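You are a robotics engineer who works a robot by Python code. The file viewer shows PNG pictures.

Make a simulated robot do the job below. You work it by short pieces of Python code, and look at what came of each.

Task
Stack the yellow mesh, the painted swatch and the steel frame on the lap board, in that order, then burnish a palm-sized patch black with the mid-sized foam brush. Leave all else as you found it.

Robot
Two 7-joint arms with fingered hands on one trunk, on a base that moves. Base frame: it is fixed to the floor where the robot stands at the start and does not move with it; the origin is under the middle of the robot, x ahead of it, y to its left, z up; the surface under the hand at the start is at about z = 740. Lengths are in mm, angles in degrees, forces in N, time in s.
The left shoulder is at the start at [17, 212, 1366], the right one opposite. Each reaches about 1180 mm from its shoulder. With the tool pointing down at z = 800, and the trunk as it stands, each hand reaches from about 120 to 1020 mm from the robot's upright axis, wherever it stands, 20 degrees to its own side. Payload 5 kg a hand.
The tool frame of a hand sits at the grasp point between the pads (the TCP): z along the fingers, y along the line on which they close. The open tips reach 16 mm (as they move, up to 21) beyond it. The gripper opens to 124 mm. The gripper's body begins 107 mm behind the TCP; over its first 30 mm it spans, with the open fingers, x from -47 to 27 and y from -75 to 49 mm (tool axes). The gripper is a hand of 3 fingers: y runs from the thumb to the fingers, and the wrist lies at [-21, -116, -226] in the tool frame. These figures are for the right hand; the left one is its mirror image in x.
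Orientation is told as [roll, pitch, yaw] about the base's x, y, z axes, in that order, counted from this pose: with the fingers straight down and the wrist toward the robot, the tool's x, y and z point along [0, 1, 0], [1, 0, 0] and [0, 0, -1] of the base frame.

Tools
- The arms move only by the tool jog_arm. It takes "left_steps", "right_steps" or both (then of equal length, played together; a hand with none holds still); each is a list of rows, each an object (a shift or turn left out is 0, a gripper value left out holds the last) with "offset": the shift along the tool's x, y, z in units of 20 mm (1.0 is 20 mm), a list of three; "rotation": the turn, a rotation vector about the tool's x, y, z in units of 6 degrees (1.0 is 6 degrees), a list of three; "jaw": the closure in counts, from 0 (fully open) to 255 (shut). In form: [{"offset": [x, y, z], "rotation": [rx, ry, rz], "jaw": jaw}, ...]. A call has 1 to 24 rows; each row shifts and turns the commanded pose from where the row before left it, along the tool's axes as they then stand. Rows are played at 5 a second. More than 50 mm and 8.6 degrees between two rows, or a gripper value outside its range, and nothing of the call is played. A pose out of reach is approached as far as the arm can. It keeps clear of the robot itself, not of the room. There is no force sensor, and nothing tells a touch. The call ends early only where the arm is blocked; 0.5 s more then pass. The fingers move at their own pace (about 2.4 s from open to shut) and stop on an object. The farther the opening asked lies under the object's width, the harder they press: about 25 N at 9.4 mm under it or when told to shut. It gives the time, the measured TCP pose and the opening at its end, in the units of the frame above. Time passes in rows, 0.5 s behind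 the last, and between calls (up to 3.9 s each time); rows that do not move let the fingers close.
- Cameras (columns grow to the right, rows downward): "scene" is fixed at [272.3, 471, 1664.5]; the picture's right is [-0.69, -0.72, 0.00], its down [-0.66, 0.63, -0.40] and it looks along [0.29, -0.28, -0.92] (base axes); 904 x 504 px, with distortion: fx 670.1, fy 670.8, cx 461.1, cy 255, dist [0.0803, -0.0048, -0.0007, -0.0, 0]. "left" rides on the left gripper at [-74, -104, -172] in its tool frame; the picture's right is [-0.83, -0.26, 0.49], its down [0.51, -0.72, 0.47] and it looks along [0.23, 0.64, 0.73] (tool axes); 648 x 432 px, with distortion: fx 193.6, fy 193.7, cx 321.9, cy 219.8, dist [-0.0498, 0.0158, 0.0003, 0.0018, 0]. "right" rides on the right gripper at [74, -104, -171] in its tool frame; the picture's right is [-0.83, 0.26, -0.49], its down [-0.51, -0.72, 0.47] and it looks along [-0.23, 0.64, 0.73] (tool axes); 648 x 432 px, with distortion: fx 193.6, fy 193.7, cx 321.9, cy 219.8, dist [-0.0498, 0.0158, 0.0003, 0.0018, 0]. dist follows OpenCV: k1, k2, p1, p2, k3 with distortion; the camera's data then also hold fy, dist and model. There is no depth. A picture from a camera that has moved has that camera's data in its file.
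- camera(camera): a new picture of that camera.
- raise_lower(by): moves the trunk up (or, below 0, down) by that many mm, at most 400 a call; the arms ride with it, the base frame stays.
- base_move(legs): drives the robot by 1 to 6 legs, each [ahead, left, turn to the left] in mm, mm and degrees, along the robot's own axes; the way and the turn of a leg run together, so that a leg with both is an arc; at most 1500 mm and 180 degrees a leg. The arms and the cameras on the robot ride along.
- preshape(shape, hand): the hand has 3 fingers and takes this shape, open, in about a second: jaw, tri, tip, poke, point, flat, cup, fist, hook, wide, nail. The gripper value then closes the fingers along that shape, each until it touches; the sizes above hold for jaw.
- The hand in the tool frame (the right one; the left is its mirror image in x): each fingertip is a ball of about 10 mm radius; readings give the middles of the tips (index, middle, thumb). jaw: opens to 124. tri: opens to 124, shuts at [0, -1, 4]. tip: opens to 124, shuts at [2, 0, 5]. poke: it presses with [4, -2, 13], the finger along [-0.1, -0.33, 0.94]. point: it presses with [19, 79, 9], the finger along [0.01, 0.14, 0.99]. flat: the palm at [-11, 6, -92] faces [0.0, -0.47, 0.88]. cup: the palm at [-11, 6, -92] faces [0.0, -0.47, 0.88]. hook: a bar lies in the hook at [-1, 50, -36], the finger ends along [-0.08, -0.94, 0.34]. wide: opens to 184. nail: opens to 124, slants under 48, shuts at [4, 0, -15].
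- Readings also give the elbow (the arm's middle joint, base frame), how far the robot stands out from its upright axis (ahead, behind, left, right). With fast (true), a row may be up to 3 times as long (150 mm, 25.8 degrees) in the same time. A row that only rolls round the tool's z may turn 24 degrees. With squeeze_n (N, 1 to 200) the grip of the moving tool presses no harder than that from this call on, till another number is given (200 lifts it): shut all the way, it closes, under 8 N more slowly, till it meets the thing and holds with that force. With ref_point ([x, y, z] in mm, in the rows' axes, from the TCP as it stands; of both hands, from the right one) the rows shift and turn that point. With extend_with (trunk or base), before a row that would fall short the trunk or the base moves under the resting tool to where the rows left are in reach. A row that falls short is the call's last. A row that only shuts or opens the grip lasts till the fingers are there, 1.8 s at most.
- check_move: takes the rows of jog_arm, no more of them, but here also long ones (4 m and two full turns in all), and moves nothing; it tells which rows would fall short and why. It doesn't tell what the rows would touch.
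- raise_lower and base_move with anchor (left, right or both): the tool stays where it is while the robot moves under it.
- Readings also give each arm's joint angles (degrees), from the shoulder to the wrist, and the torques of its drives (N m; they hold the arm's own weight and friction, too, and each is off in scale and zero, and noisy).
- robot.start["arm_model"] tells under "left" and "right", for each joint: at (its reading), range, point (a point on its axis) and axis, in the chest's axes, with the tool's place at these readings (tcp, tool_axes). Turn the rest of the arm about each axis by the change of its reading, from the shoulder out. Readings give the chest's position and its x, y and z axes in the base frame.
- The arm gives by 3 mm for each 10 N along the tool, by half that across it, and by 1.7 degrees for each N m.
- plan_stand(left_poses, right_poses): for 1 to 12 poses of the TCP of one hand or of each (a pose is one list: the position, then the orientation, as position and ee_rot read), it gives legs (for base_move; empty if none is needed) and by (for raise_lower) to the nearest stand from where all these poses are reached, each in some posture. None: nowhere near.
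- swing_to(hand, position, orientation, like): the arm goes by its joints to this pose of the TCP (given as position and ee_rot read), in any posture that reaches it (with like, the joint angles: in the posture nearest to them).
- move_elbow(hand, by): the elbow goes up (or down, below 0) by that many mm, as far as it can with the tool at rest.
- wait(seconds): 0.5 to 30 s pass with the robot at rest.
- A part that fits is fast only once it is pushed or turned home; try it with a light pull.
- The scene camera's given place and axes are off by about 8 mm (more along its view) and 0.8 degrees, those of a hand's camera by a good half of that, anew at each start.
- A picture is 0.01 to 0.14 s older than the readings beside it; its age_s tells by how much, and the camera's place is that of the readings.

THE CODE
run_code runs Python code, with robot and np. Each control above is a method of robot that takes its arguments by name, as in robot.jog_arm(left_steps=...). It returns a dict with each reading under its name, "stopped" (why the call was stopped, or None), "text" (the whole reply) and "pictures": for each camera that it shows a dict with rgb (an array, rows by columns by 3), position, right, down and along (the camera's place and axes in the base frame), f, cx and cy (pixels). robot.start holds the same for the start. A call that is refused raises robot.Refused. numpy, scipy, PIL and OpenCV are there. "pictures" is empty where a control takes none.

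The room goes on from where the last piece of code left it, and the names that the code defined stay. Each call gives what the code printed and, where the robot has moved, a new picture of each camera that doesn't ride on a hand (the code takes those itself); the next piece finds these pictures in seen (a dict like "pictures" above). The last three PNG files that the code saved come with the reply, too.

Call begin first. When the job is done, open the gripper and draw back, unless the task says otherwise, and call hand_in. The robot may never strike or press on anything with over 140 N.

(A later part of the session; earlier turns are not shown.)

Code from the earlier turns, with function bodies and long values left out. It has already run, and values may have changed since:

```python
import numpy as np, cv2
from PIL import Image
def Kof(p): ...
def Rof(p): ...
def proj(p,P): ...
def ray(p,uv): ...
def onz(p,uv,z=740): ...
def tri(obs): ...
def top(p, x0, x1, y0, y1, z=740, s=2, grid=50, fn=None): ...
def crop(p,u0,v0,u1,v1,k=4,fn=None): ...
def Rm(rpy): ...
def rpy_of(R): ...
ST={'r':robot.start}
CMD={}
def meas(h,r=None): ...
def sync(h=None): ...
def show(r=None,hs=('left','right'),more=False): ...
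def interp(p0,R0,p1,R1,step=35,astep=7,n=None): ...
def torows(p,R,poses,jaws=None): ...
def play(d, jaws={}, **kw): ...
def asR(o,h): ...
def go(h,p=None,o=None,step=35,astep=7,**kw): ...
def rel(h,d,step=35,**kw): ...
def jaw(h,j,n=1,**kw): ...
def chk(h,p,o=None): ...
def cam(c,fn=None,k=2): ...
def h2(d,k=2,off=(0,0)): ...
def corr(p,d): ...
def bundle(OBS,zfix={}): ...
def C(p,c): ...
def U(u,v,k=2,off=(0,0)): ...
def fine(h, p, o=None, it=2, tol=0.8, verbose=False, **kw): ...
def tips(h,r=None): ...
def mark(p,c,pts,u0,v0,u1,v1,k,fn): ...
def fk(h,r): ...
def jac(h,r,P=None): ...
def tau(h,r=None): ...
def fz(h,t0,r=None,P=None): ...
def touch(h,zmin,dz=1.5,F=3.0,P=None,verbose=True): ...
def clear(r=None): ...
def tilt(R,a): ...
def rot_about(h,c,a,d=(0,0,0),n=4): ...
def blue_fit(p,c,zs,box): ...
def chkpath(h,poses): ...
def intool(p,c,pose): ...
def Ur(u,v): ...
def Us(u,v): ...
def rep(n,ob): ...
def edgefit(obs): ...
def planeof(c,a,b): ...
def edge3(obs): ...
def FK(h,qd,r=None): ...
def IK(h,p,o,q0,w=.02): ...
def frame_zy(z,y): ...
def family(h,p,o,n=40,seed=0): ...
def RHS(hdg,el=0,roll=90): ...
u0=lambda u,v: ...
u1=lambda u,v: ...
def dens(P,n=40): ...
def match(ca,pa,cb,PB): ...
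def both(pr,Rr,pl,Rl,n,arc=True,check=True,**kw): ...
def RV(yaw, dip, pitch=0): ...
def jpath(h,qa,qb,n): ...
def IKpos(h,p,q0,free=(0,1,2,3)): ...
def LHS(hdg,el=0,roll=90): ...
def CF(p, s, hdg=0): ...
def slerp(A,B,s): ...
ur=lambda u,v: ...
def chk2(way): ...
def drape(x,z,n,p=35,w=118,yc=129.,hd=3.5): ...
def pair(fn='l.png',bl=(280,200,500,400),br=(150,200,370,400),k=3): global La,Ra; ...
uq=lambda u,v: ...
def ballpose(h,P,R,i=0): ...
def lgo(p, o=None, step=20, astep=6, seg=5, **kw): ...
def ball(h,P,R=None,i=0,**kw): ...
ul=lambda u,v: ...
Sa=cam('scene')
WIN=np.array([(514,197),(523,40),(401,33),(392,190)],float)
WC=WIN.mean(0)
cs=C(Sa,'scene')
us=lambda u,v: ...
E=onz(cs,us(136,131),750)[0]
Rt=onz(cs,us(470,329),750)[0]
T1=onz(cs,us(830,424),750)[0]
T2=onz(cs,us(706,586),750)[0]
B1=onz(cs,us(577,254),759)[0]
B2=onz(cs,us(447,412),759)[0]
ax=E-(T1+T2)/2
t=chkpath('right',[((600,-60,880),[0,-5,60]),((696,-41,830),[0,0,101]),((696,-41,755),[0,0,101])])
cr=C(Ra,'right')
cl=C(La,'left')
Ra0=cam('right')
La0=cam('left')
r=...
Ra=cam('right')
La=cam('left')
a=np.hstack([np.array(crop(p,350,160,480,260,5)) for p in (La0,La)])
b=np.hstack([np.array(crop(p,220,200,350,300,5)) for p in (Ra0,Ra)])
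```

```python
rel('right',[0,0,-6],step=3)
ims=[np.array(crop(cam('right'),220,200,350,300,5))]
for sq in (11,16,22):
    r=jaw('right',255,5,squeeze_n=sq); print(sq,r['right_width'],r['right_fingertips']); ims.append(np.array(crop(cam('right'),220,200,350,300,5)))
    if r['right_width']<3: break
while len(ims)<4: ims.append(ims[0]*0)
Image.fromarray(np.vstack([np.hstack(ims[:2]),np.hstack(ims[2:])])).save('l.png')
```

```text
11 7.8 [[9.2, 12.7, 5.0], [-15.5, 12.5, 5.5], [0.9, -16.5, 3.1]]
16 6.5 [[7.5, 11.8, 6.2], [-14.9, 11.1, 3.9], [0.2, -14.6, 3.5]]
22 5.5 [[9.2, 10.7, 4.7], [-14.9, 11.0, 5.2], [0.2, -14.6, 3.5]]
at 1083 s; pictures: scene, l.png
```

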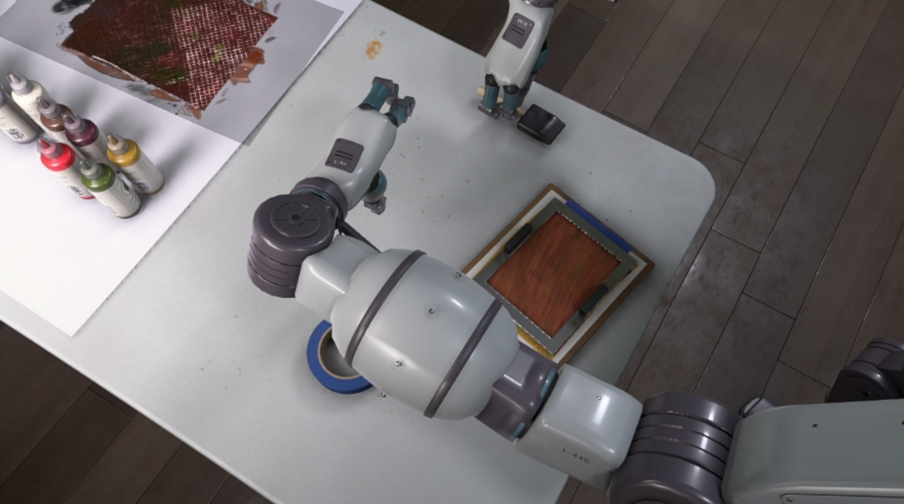

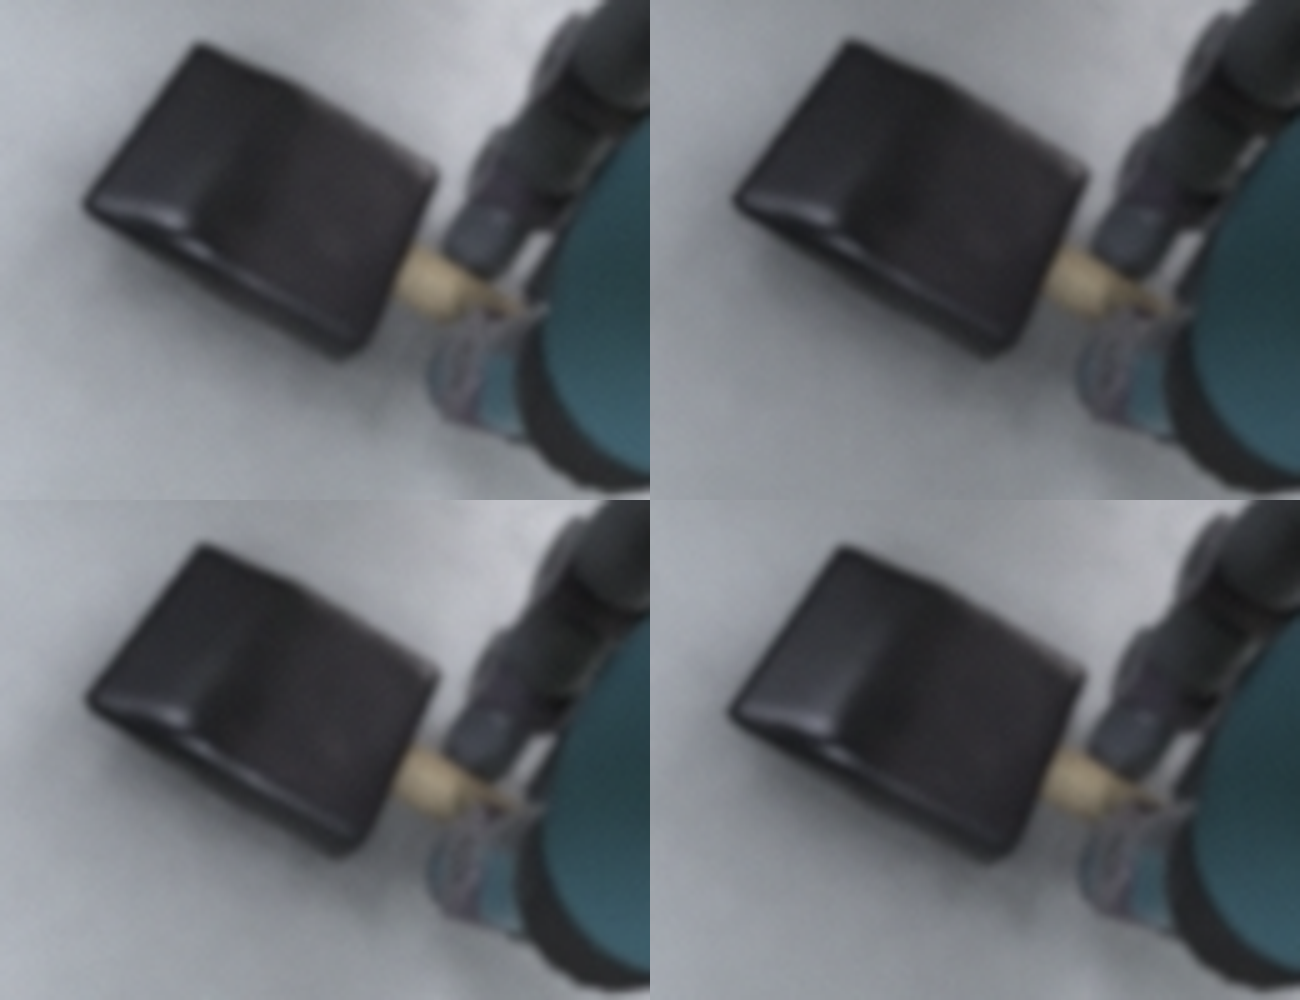

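```python
rel('right',[0,0,30],step=6)
lgo((600,340,880),[0,-25,-75]); clear()
RB=RV(3.3,27,0)
path=[((660,-30,860),[0,0,90]),((600,0,870),[0,0,30]),((560,30,880),RB)]
t=chkpath('right',path); print(t[:200])
if t.startswith('every'):
    for p,o in path: r=go('right',p,o,step=15,astep=4); print(r['right_width'])
    show(more=True)
    Sa=cam('scene'); La=cam('left','l.png'); Ra=cam('right'); crop(Ra,220,200,350,300,8,'r.png')
```

```text
left elbow [ 170.2  349.6 1043.2]  right elbow [ 387.5 -386.6 1154.3] 
every row is in reach
right fingertips at the last pose, as now bent (base frame): [[570.0, 37.0, 873.0], [571.0, 16.0, 884.0], [544.0, 30.0, 879.0]]
5.0
5.0
5.0
left [599.9, 339.2, 880.0] [0.0, -25.0, -75.3] w 117.7 jaw err [-0.1 -0.8  0. ]
   q [41.4, 37.5, 4.7, 55.8, 91.6, -98.8, -91.5] tau [29.0, 24.72, 6.38, 11.64, 1.69, -0.4, 0.12] elb [170.2, 349.6, 1043.2] tips [[-8.6, 69.7, 4.2], [15.8, 71.5, 5.0], [0.2, -71.8, 2.0]]
right [560.5, 30.9, 881.8] [-27.2, -0.3, 3.5] w 5.0 jaw err [0.5 0.9 1.8]
   q [63.4, -1.5, -78.2, 84.7, 5.1, -106.6, 57.2] tau [43.94, -19.24, 11.88, 9.06, -2.01, -0.28, -0.24] elb [330.3, -318.6, 1062.0] tips [[9.2, 10.7, 4.7], [-14.9, 11.0, 5.2], [0.2, -14.6, 3.5]]
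at 1098 s; pictures: scene, l.png, r.png
```

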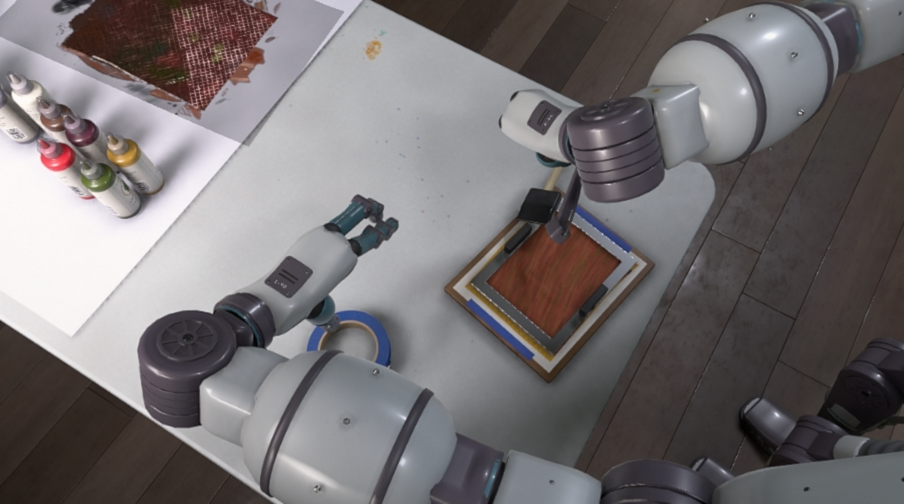

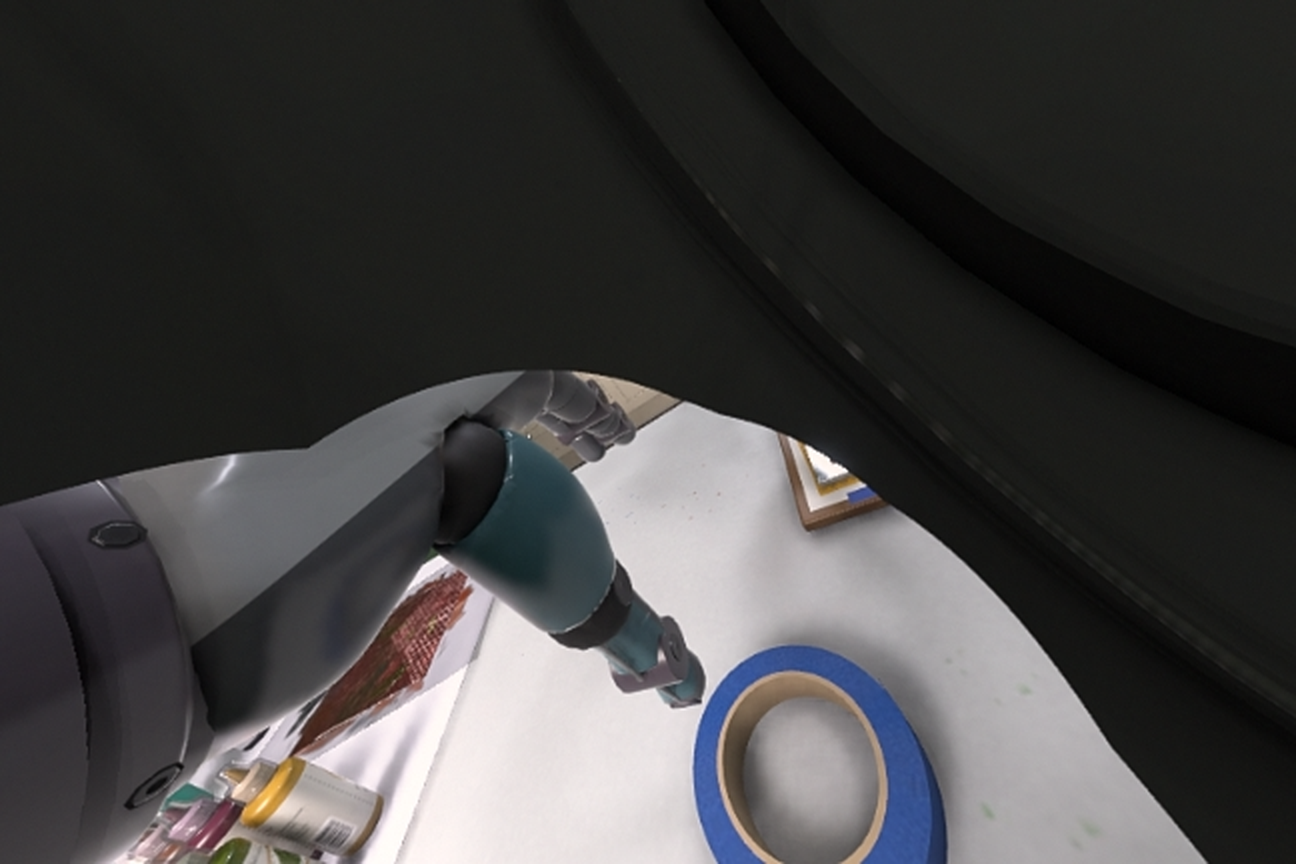

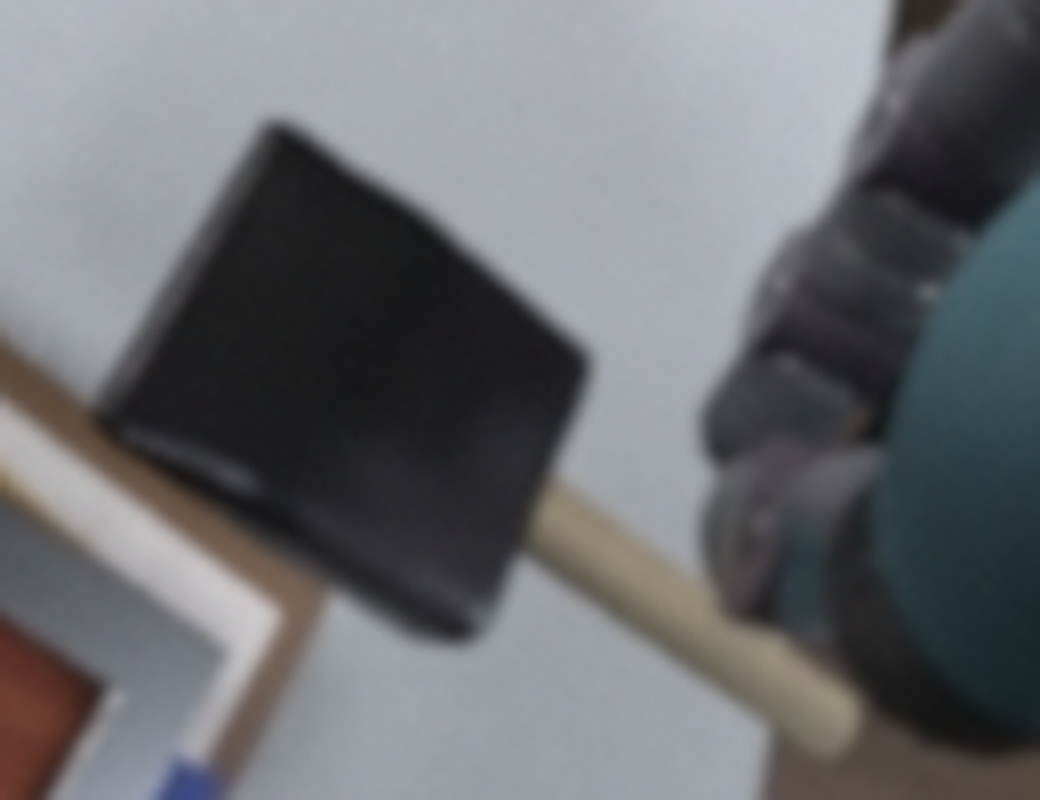

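```python
Ra1=cam('right','r.png'); Sa1=cam('scene'); crop(Sa1,490,90,620,250,6,'s.png'); crop(Sa,490,90,620,250,6,'l.png'); print(ST['r']['right_fingertips'], Ra['age_s'], Ra1['age_s'])
```

```text
[[9.2, 10.7, 4.7], [-14.9, 11.0, 5.2], [0.2, -14.6, 3.5]] 0.042 0.028
at 1101 s; pictures: r.png, s.png, l.png
```

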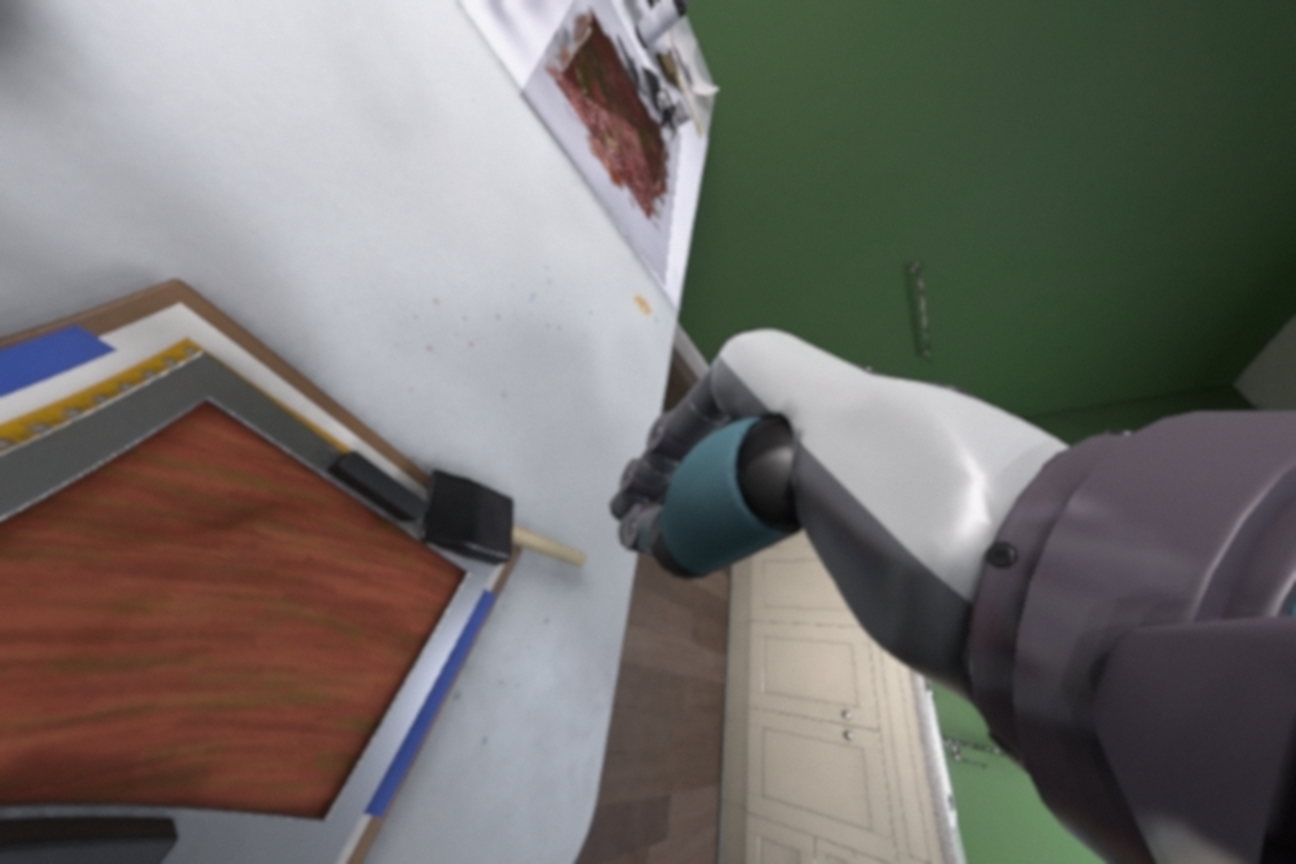

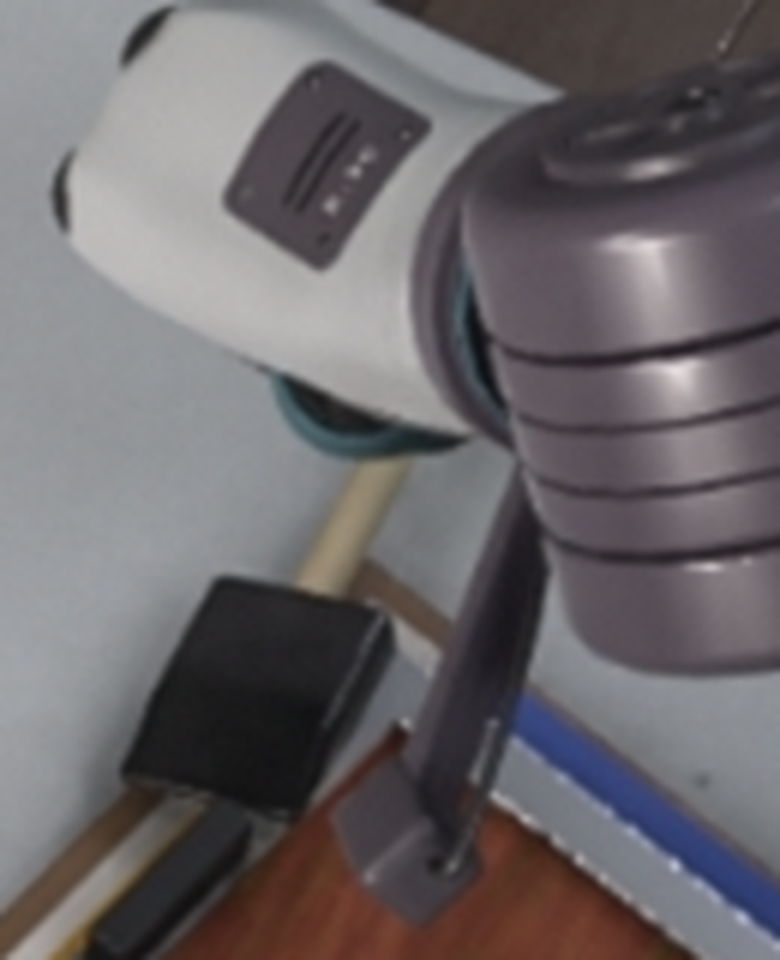

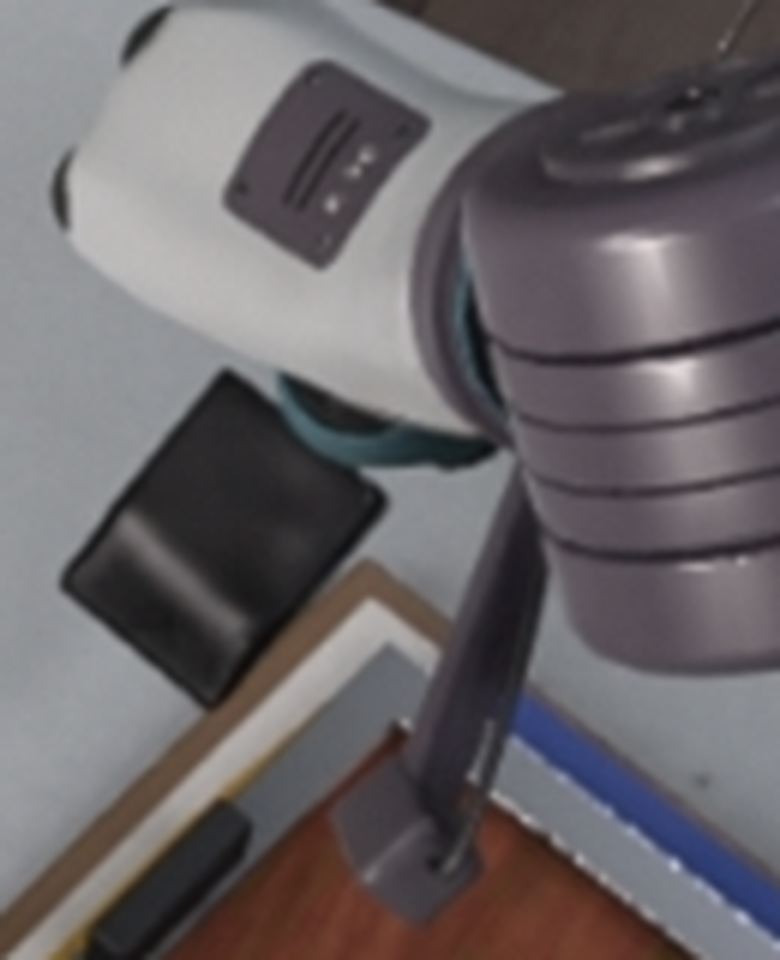

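```python
Ra0=Ra1
go('right',(560,-60,900),[0,0,0],step=20); jaw('right',190,2)
go('right',(560,-150,880),[0,-5,20],step=20)
lgo((620,230,870),[0,-20,-40]); clear()
Sa=cam('scene'); La=cam('left','l.png'); Ra=cam('right','r.png'); crop(Sa,490,130,620,260,7,'s.png');
```

```text
left elbow [133.7 298.6 985.2]  right elbow [ 299.9 -551.9 1081.7]
at 1111 s; pictures: scene, l.png, r.png, s.png
```

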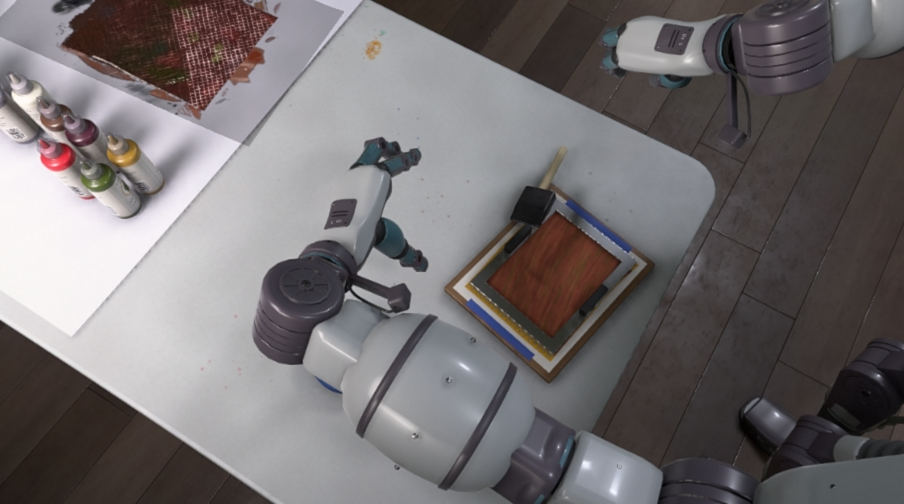

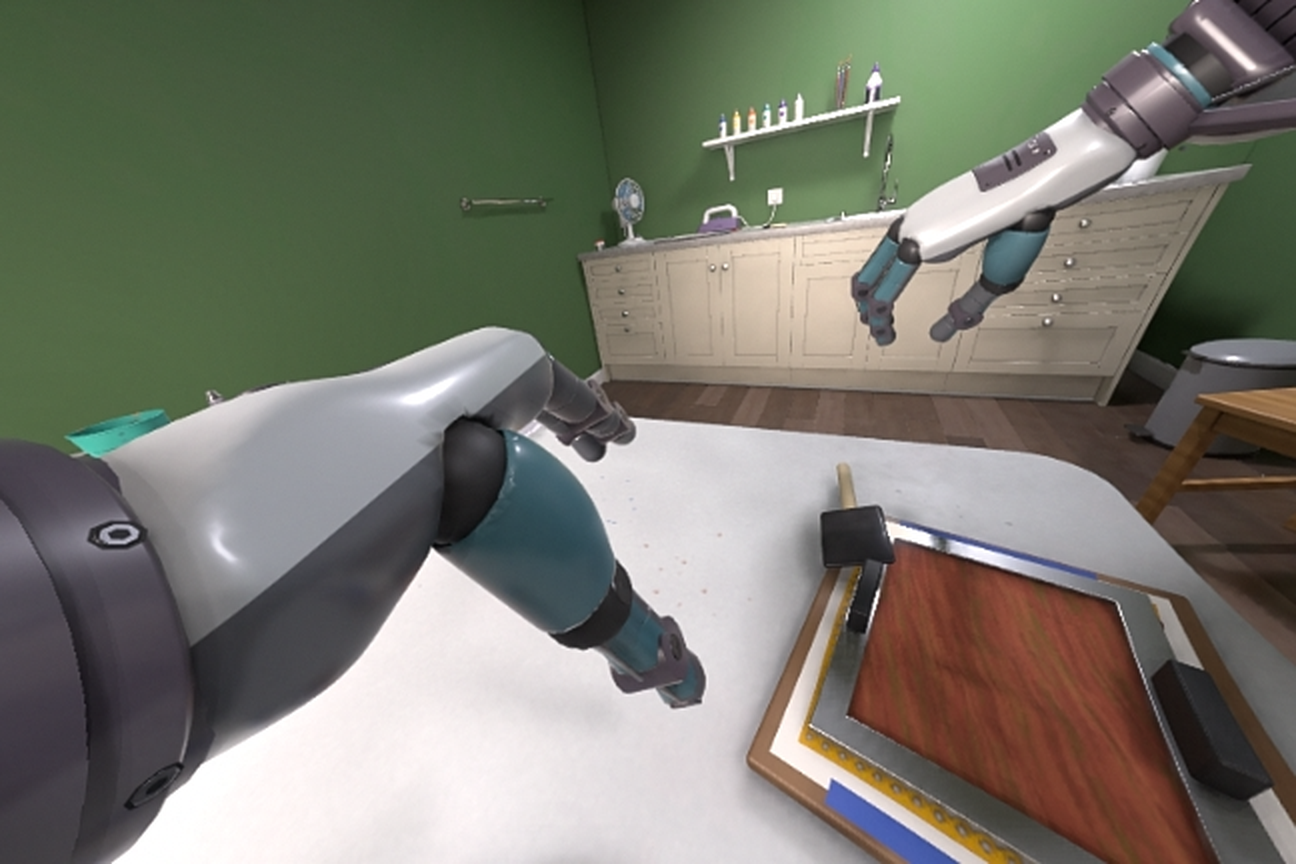

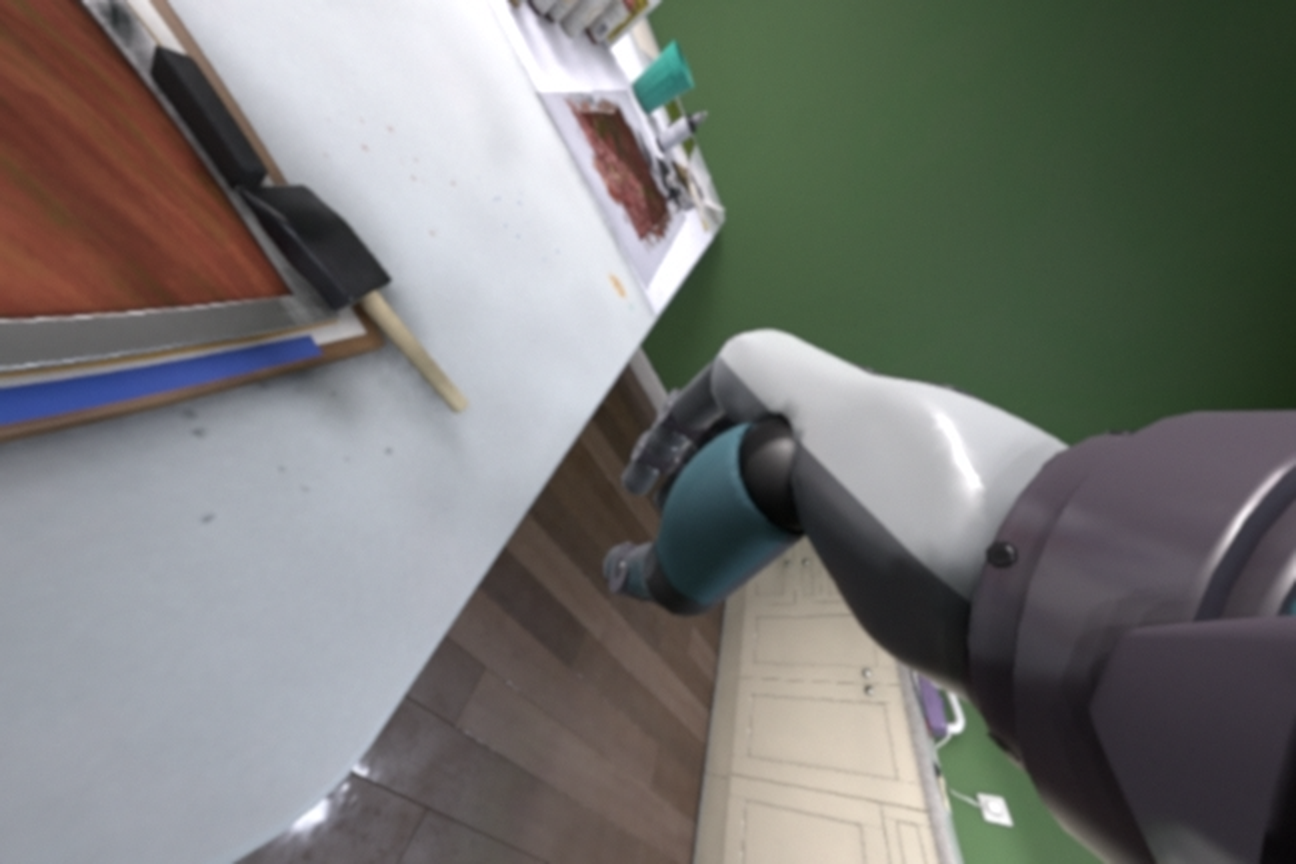

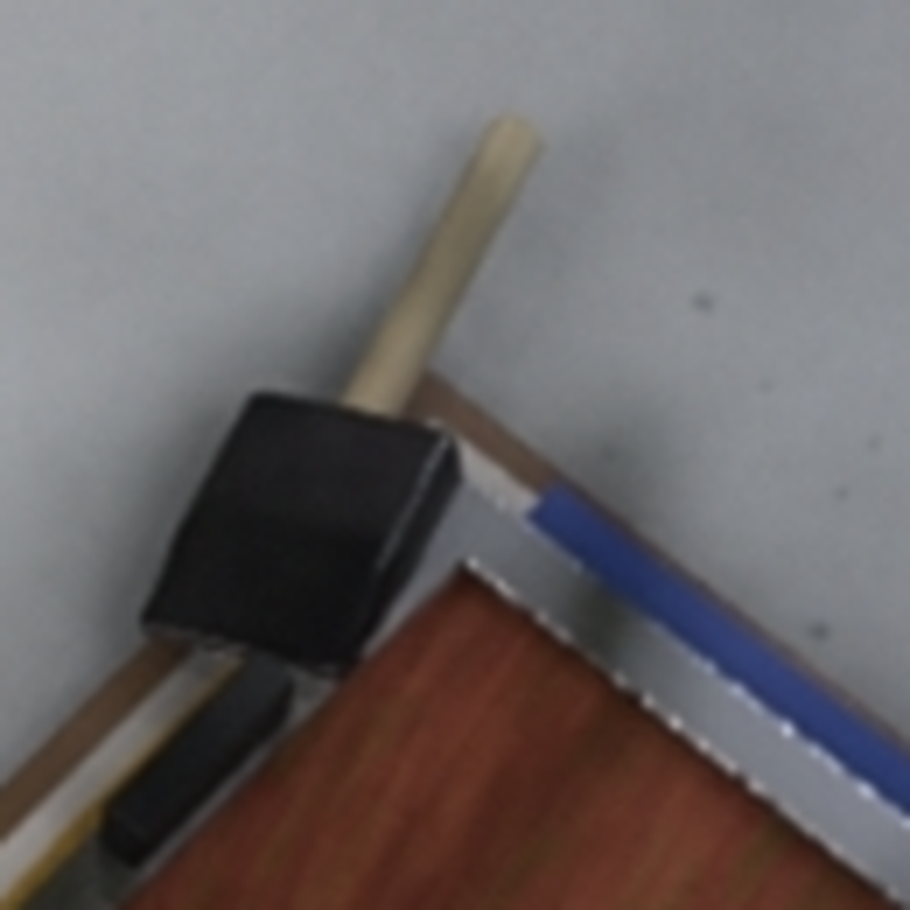

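```python
crop(La,390,220,470,300,11,'l.png'); crop(Ra,110,80,250,220,7,'r.png')
cs,cl,cr=C(Sa,'scene'),C(La,'left'),C(Ra,'right'); print(cl['position'],cr['position'])
us=lambda u,v:U(u,v,7,(490,130)); ul=lambda u,v:U(u,v,11,(390,220)); ur=lambda u,v:U(u,v,7,(110,80))
```

```text
[ 503.77  330.13 1010.84] [ 394.08  -57.94 1001.29]
at 1111 s; pictures: l.png, r.png
```

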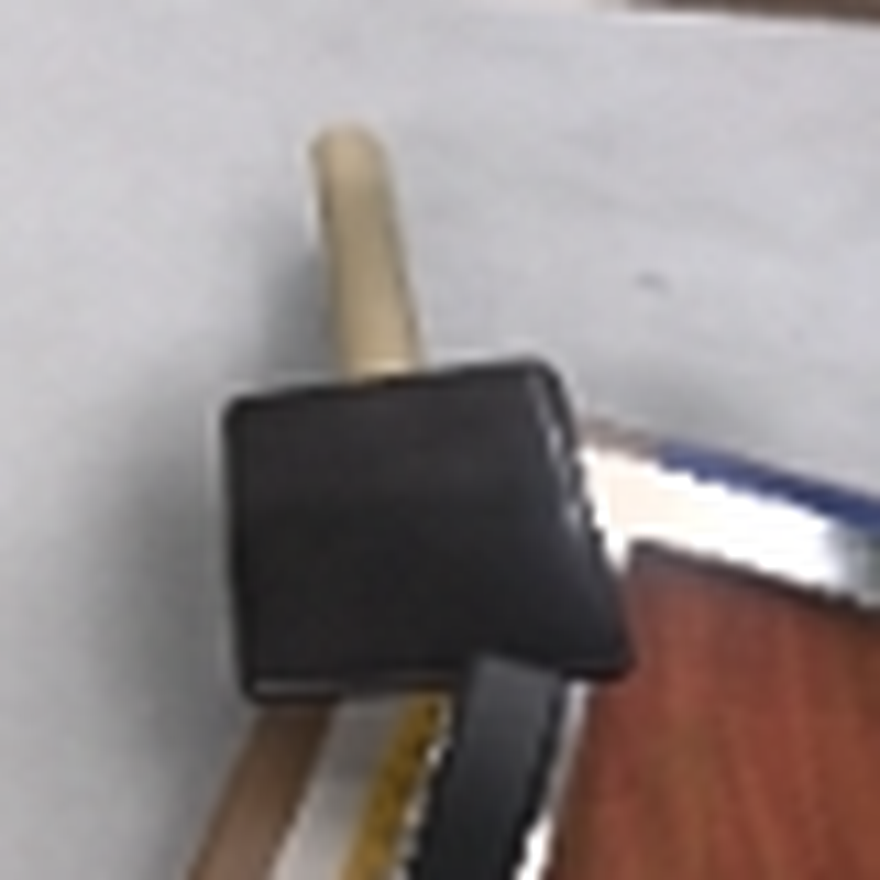

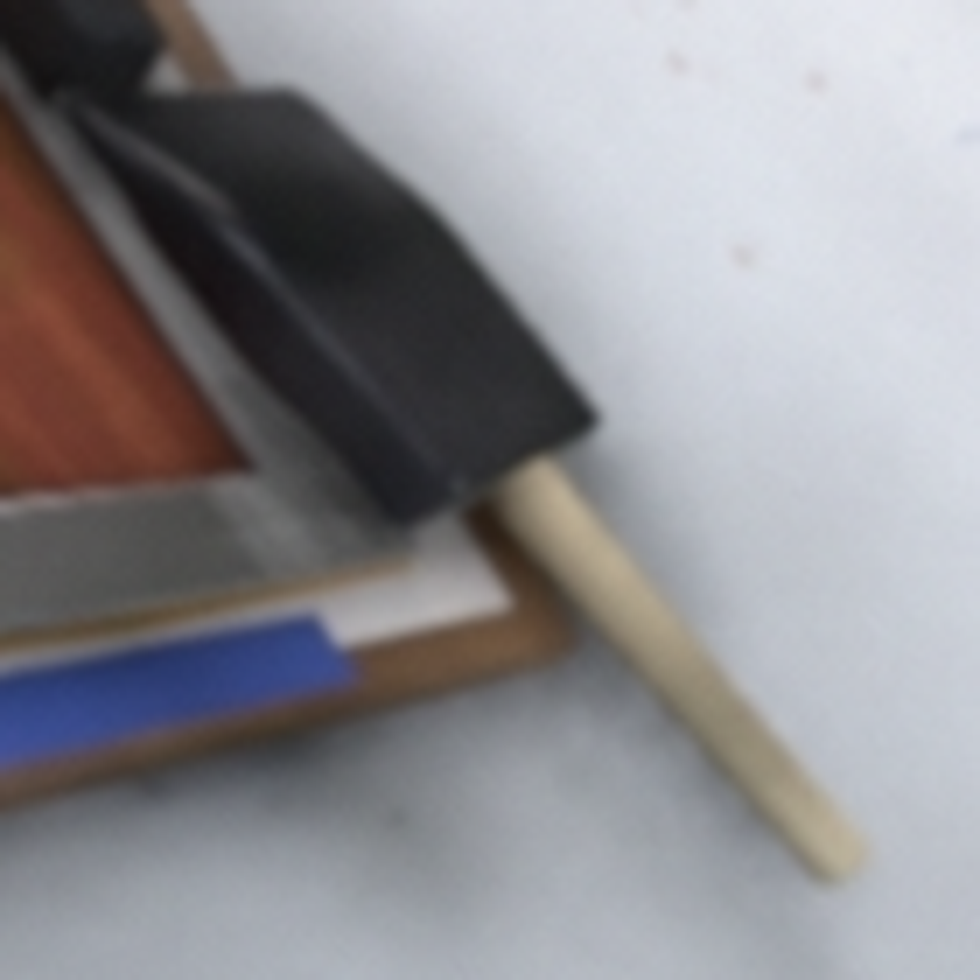

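```python
D={'end':((515,127),(342,145),(848,868)),'back far':((253,393),(222,402),(600,418)),'back near':((444,428),(548,358),(458,488)),'tip far':((142,622),(243,697),(298,90)),'tip near':((347,676),(634,672),(62,97))}
X={}
for k,(a,b,c) in D.items():
    X[k],e=tri([(cs,us(*a)),(cl,ul(*b)),(cr,ur(*c))]); print(k,np.round(X[k],1),e)
tipc=(X['tip far']+X['tip near'])/2; ax=tipc-X['end']; print(np.linalg.norm(ax),ax/np.linalg.norm(ax),X['tip far']-X['tip near'])
```

```text
end [587.8 -47.4 760.5] [array([0.5, 0.3]), array([0.2, 0.6]), array([ 1.3, -0.3])]
back far [579.3  46.1 768.1] [array([ 0.4, -0.2]), array([0.2, 0.8]), array([ 1. , -0.3])]
back near [538.7  29.8 782.6] [array([1.5, 0.6]), array([-0.5,  0.7]), array([ 2. , -0.7])]
tip far [557.1 103.  767.5] [array([0.3, 0.3]), array([0.1, 0.3]), array([1.1, 0.1])]
tip near [514.9  86.8 781.7] [array([ 0.4, -0. ]), array([-0.1,  0.3]), array([ 0.5, -0.2])]
152.1054442264596 [-0.34  0.94  0.09] [ 42.16  16.22 -14.2 ]
at 1111 s; pictures: none, as the robot has not moved
```

```python
axb=ax/np.linalg.norm(ax); y0=np.cross(axb,[0,0,1.]); y0/=np.linalg.norm(y0); upb=np.cross(y0,axb); print(y0,upb)
a=np.radians(9); yb=y0*np.cos(a)-upb*np.sin(a); RGb=np.c_[axb,yb,np.cross(axb,yb)]; print(rpy_of(RGb))
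HP=X['end']+axb*59; PG=HP+1.5*RGb[:,2]+1.0*RGb[:,1]; print(HP,PG)
jaw('right',205,2)
t=chkpath('right',[(PG-70*RGb[:,2],RGb),(PG,RGb)]); print(t[:250])
if t.startswith('every'):
    go('right',PG-70*RGb[:,2],RGb,step=20); fine('right',PG-25*RGb[:,2],RGb,step=12); fine('right',PG,RGb,step=5)
    show(hs=('right',),more=True); print(tips('right'))
    La=cam('left'); Ra=cam('right'); crop(La,380,200,480,300,9,'l.png'); crop(Ra,210,190,360,310,7,'r.png')
```

```text
[ 0.94  0.34 -0.  ] [ 0.03 -0.09  1.  ]
[31.91 10.72 18.01]
[567.69   7.8  765.96] [568.35   8.2  764.33]
every row is in reach
right fingertips at the last pose, as now bent (base frame): [[584.0, 26.0, 759.0], [592.0, 2.0, 756.0], [545.0, 2.0, 766.0]]
right [565.5, 10.3, 765.5] [32.0, 10.2, 18.3] w 23.9 jaw err [-2.8  2.1  1.2]
   q [48.5, 17.2, -60.4, 83.3, 46.0, -50.8, 44.7] tau [29.64, 7.81, 4.88, 2.89, -2.29, -2.76, -0.7] elb [241.5, -478.8, 993.2] tips [[9.6, 22.1, 4.6], [-14.7, 18.4, 3.2], [-1.6, -22.8, 3.0]]
[[581.79  27.31 758.63]
 [587.01   3.25 758.27]
 [544.5    0.78 765.74]]
at 1124 s; pictures: scene, l.png, r.png
```

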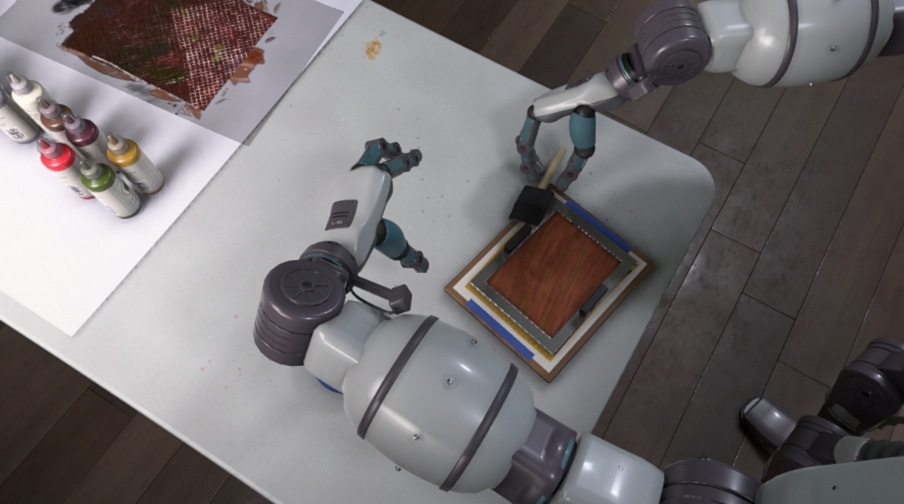

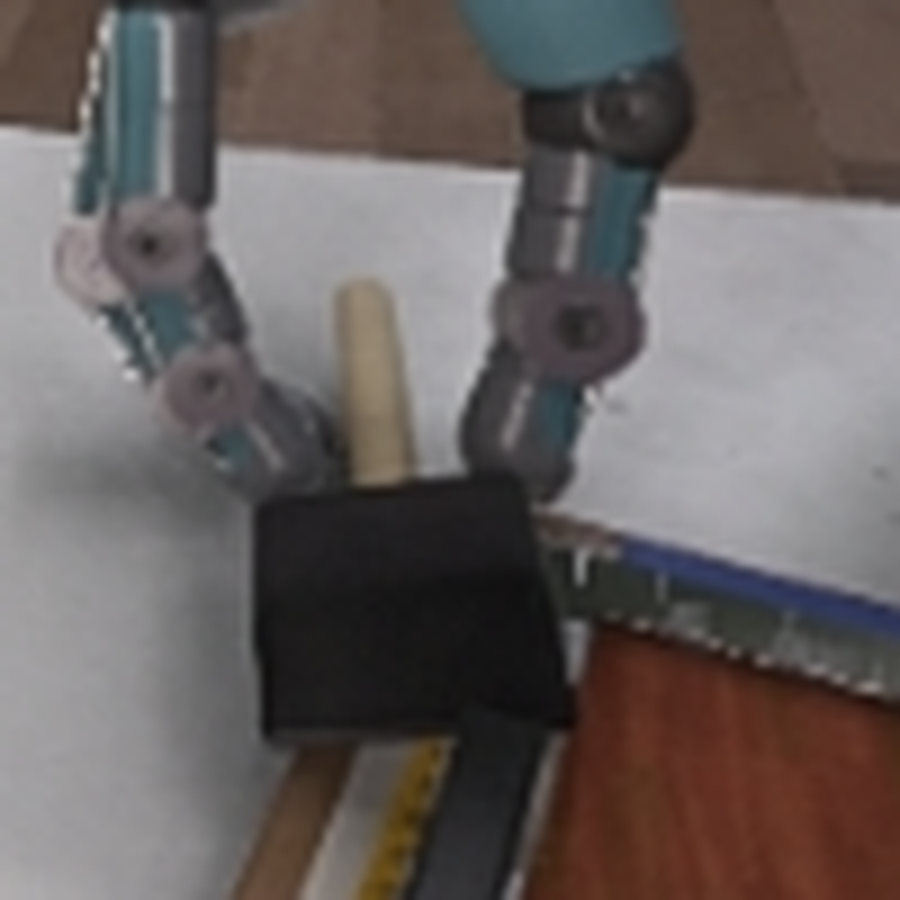

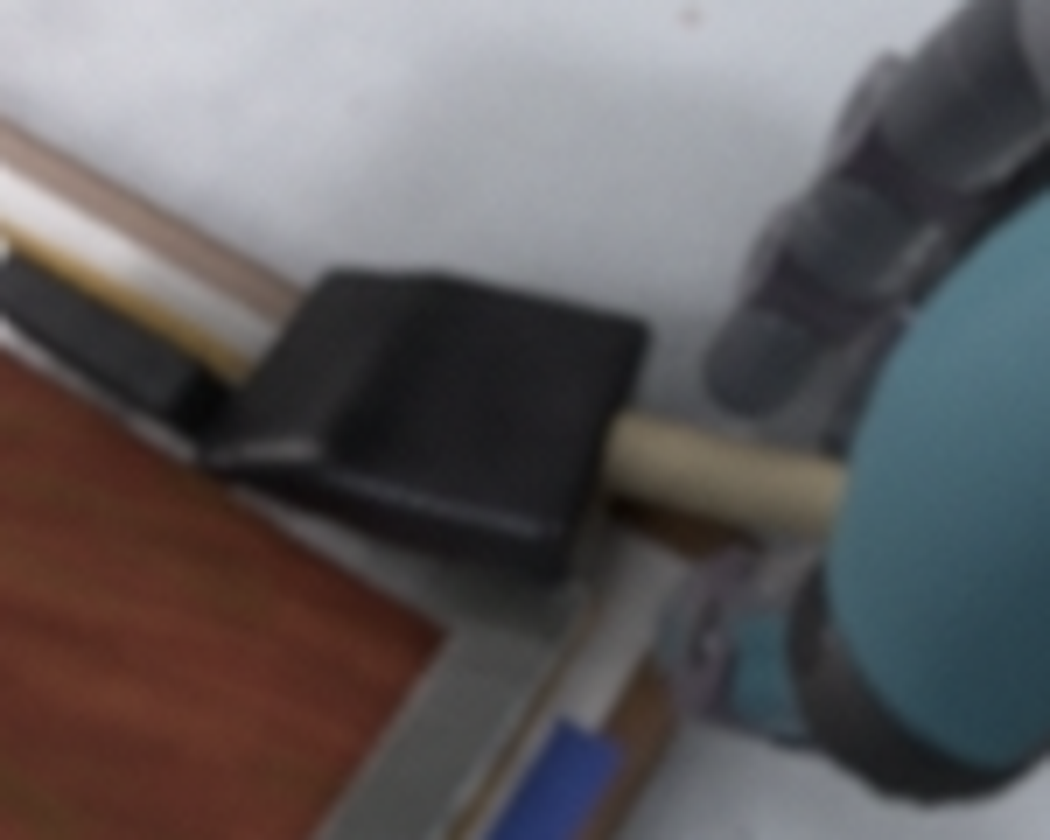

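```python
import types
names=set()
for f in [v for v in list(globals().values()) if isinstance(v,types.FunctionType)]:
    names|={n for n in f.__code__.co_names if n in globals() and not isinstance(globals()[n],(types.FunctionType,types.ModuleType))}
print(sorted(names))
```

```text
['AM', 'CMD', 'DC', 'La', 'P0', 'R0_', 'RB', 'Ra', 'Rot', 'SIG', 'ST', 'T', 'robot', 'x']
at 1124 s; pictures: none, as the robot has not moved
```

```python
RB=np.array([[0,1,0],[1,0,0],[0,0,-1.]])
import inspect
print(ST['r'].keys())
print(ST['r']['text'])
```

```text
dict_keys(['stopped', 'text', 'clock', 'left_position', 'left_ee_rot', 'left_width', 'left_shape', 'left_fingertips', 'left_joint angles', 'left_joint torques', 'left_elbow', 'right_position', 'right_ee_rot', 'right_width', 'right_shape', 'right_fingertips', 'right_joint angles', 'right_joint torques', 'right_elbow', "right joints allow a turn about the tool's z of", 'trunk travel left (down, up)', 'robot x, y, heading', 'stands out', 'chest position', 'chest axes', 'pictures'])
clock: 1123.7
left_position: [621.9, 228.2, 869.1]
left_ee_rot: [-28.0, -20.2, -36.6]
left_width: 117.7
left_shape: jaw
left_fingertips: [[-8.6, 69.7, 4.2], [15.8, 71.5, 5.0], [0.2, -71.8, 2.0]]
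left_joint angles: [33.1, 30.1, 7.2, 70.6, 86.4, -81.7, -48.2]
left_joint torques: [28.07, 21.49, 6.14, 13.19, 1.76, 0.05, 0.1]
left_elbow: [136.2, 300.8, 982.9]
right_position: [565.5, 10.3, 765.5]
right_ee_rot: [32.0, 10.2, 18.3]
right_width: 23.9
right_shape: jaw
right_fingertips: [[9.6, 22.1, 4.6], [-14.7, 18.4, 3.2], [-1.6, -22.8, 3.0]]
right_joint angles: [48.5, 17.2, -60.4, 83.3, 46.0, -50.8, 44.7]
right_joint torques: [29.64, 7.81, 4.88, 2.89, -2.29, -2.76, -0.7]
right_elbow: [241.5, -478.8, 993.2]
right joints allow a turn about the tool's z of: [140.0, -110.0]
trunk travel left (down, up): [-540.0, 23.0]
robot x, y, heading: [-68.7, -156.1, -0.4]
stands out: [782.0, 260.0, 667.0, 417.0]
chest position: [-68.2, -156.2, 1361.6]
chest axes: [[0.9776, -0.003, -0.2104], [0.003, 1.0, -0.0003], [0.2104, -0.0004, 0.9776]]
at 1124 s; pictures: none, as the robot has not moved
```

```python
sync()
for h in CMD: print(h,CMD[h][0].round(1),np.round(rpy_of(CMD[h][1]),1))
print(tips('right'))
```

```text
left [621.9 228.2 869.1] [-28.  -20.2 -36.6]
right [565.5  10.3 765.5] [32.  10.2 18.3]
[[583.03  27.24 762.75]
 [584.31   5.18 751.9 ]
 [543.55   3.29 766.2 ]]
at 1124 s; pictures: none, as the robot has not moved
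```

```python
rel('right',[4,1.5,6],step=6); rel('right',[0,0,40],step=10); show(hs=('right',),more=True)
print(chkpath('right',[([569,12,815],[5,9,20])]))
go('right',[569,12,815],[5,9,20]); 
print(chkpath('left',[([620,230,870],[0,-20,-40])]))
lgo([620,230,870],[0,-20,-40]); show(more=True); clear()
pl=cam('left','l.png'); pr=cam('right','r.png')
print(RGb.round(3), rpy_of(RGb), PG, axb)
```

```text
right [570.3, 7.8, 801.0] [31.7, 11.0, 18.0] w 24.7 jaw err [  0.8  -4.  -10.5]
   q [50.0, 17.8, -59.2, 86.5, 46.2, -55.2, 46.8] tau [43.31, -6.87, 10.68, 11.61, 0.28, 1.09, -0.32] elb [257.1, -486.7, 999.1] tips [[9.6, 22.1, 4.6], [-15.3, 22.7, 5.1], [-0.9, -23.7, 2.6]]
every row is in reach
right fingertips at the last pose, as now bent (base frame): [[587.0, 23.0, 798.0], [595.0, 0.0, 796.0], [549.0, 0.0, 807.0]]
every row is in reach
left fingertips at the last pose, as now bent (base frame): [[665.0, 180.0, 892.0], [683.0, 197.0, 891.0], [569.0, 273.0, 845.0]]
left [619.2, 229.9, 872.4] [-0.2, -20.1, -40.0] w 117.7 jaw err [-0.8 -0.1  2.4]
   q [22.2, 30.3, 8.1, 91.3, 71.1, -65.4, -50.2] tau [22.29, 20.41, 7.22, 12.51, 1.3, 0.74, 0.06] elb [61.2, 300.1, 960.4] tips [[-8.6, 69.7, 4.2], [15.8, 71.5, 5.0], [0.2, -71.8, 2.0]]
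right [570.3, 8.6, 805.0] [4.8, 10.0, 19.6] w 24.7 jaw err [  1.3  -3.4 -10. ]
   q [58.0, 13.0, -69.6, 87.8, 29.9, -72.7, 49.2] tau [45.74, -10.37, 11.74, 10.5, -0.64, 0.55, -0.26] elb [303.1, -442.4, 1035.9] tips [[9.6, 22.1, 4.6], [-15.3, 22.7, 5.1], [-0.9, -23.7, 2.6]]
left elbow [ 61.2 300.1 960.4]  right elbow [ 303.1 -442.4 1035.9] 
[[-0.34  0.92 -0.18]
 [ 0.94  0.35  0.03]
 [ 0.09 -0.16 -0.98]] [ 5.39  8.96 20.84] [568.35   8.2  764.33] [-0.34  0.94  0.09]
at 1133 s; pictures: scene, l.png, r.png
```

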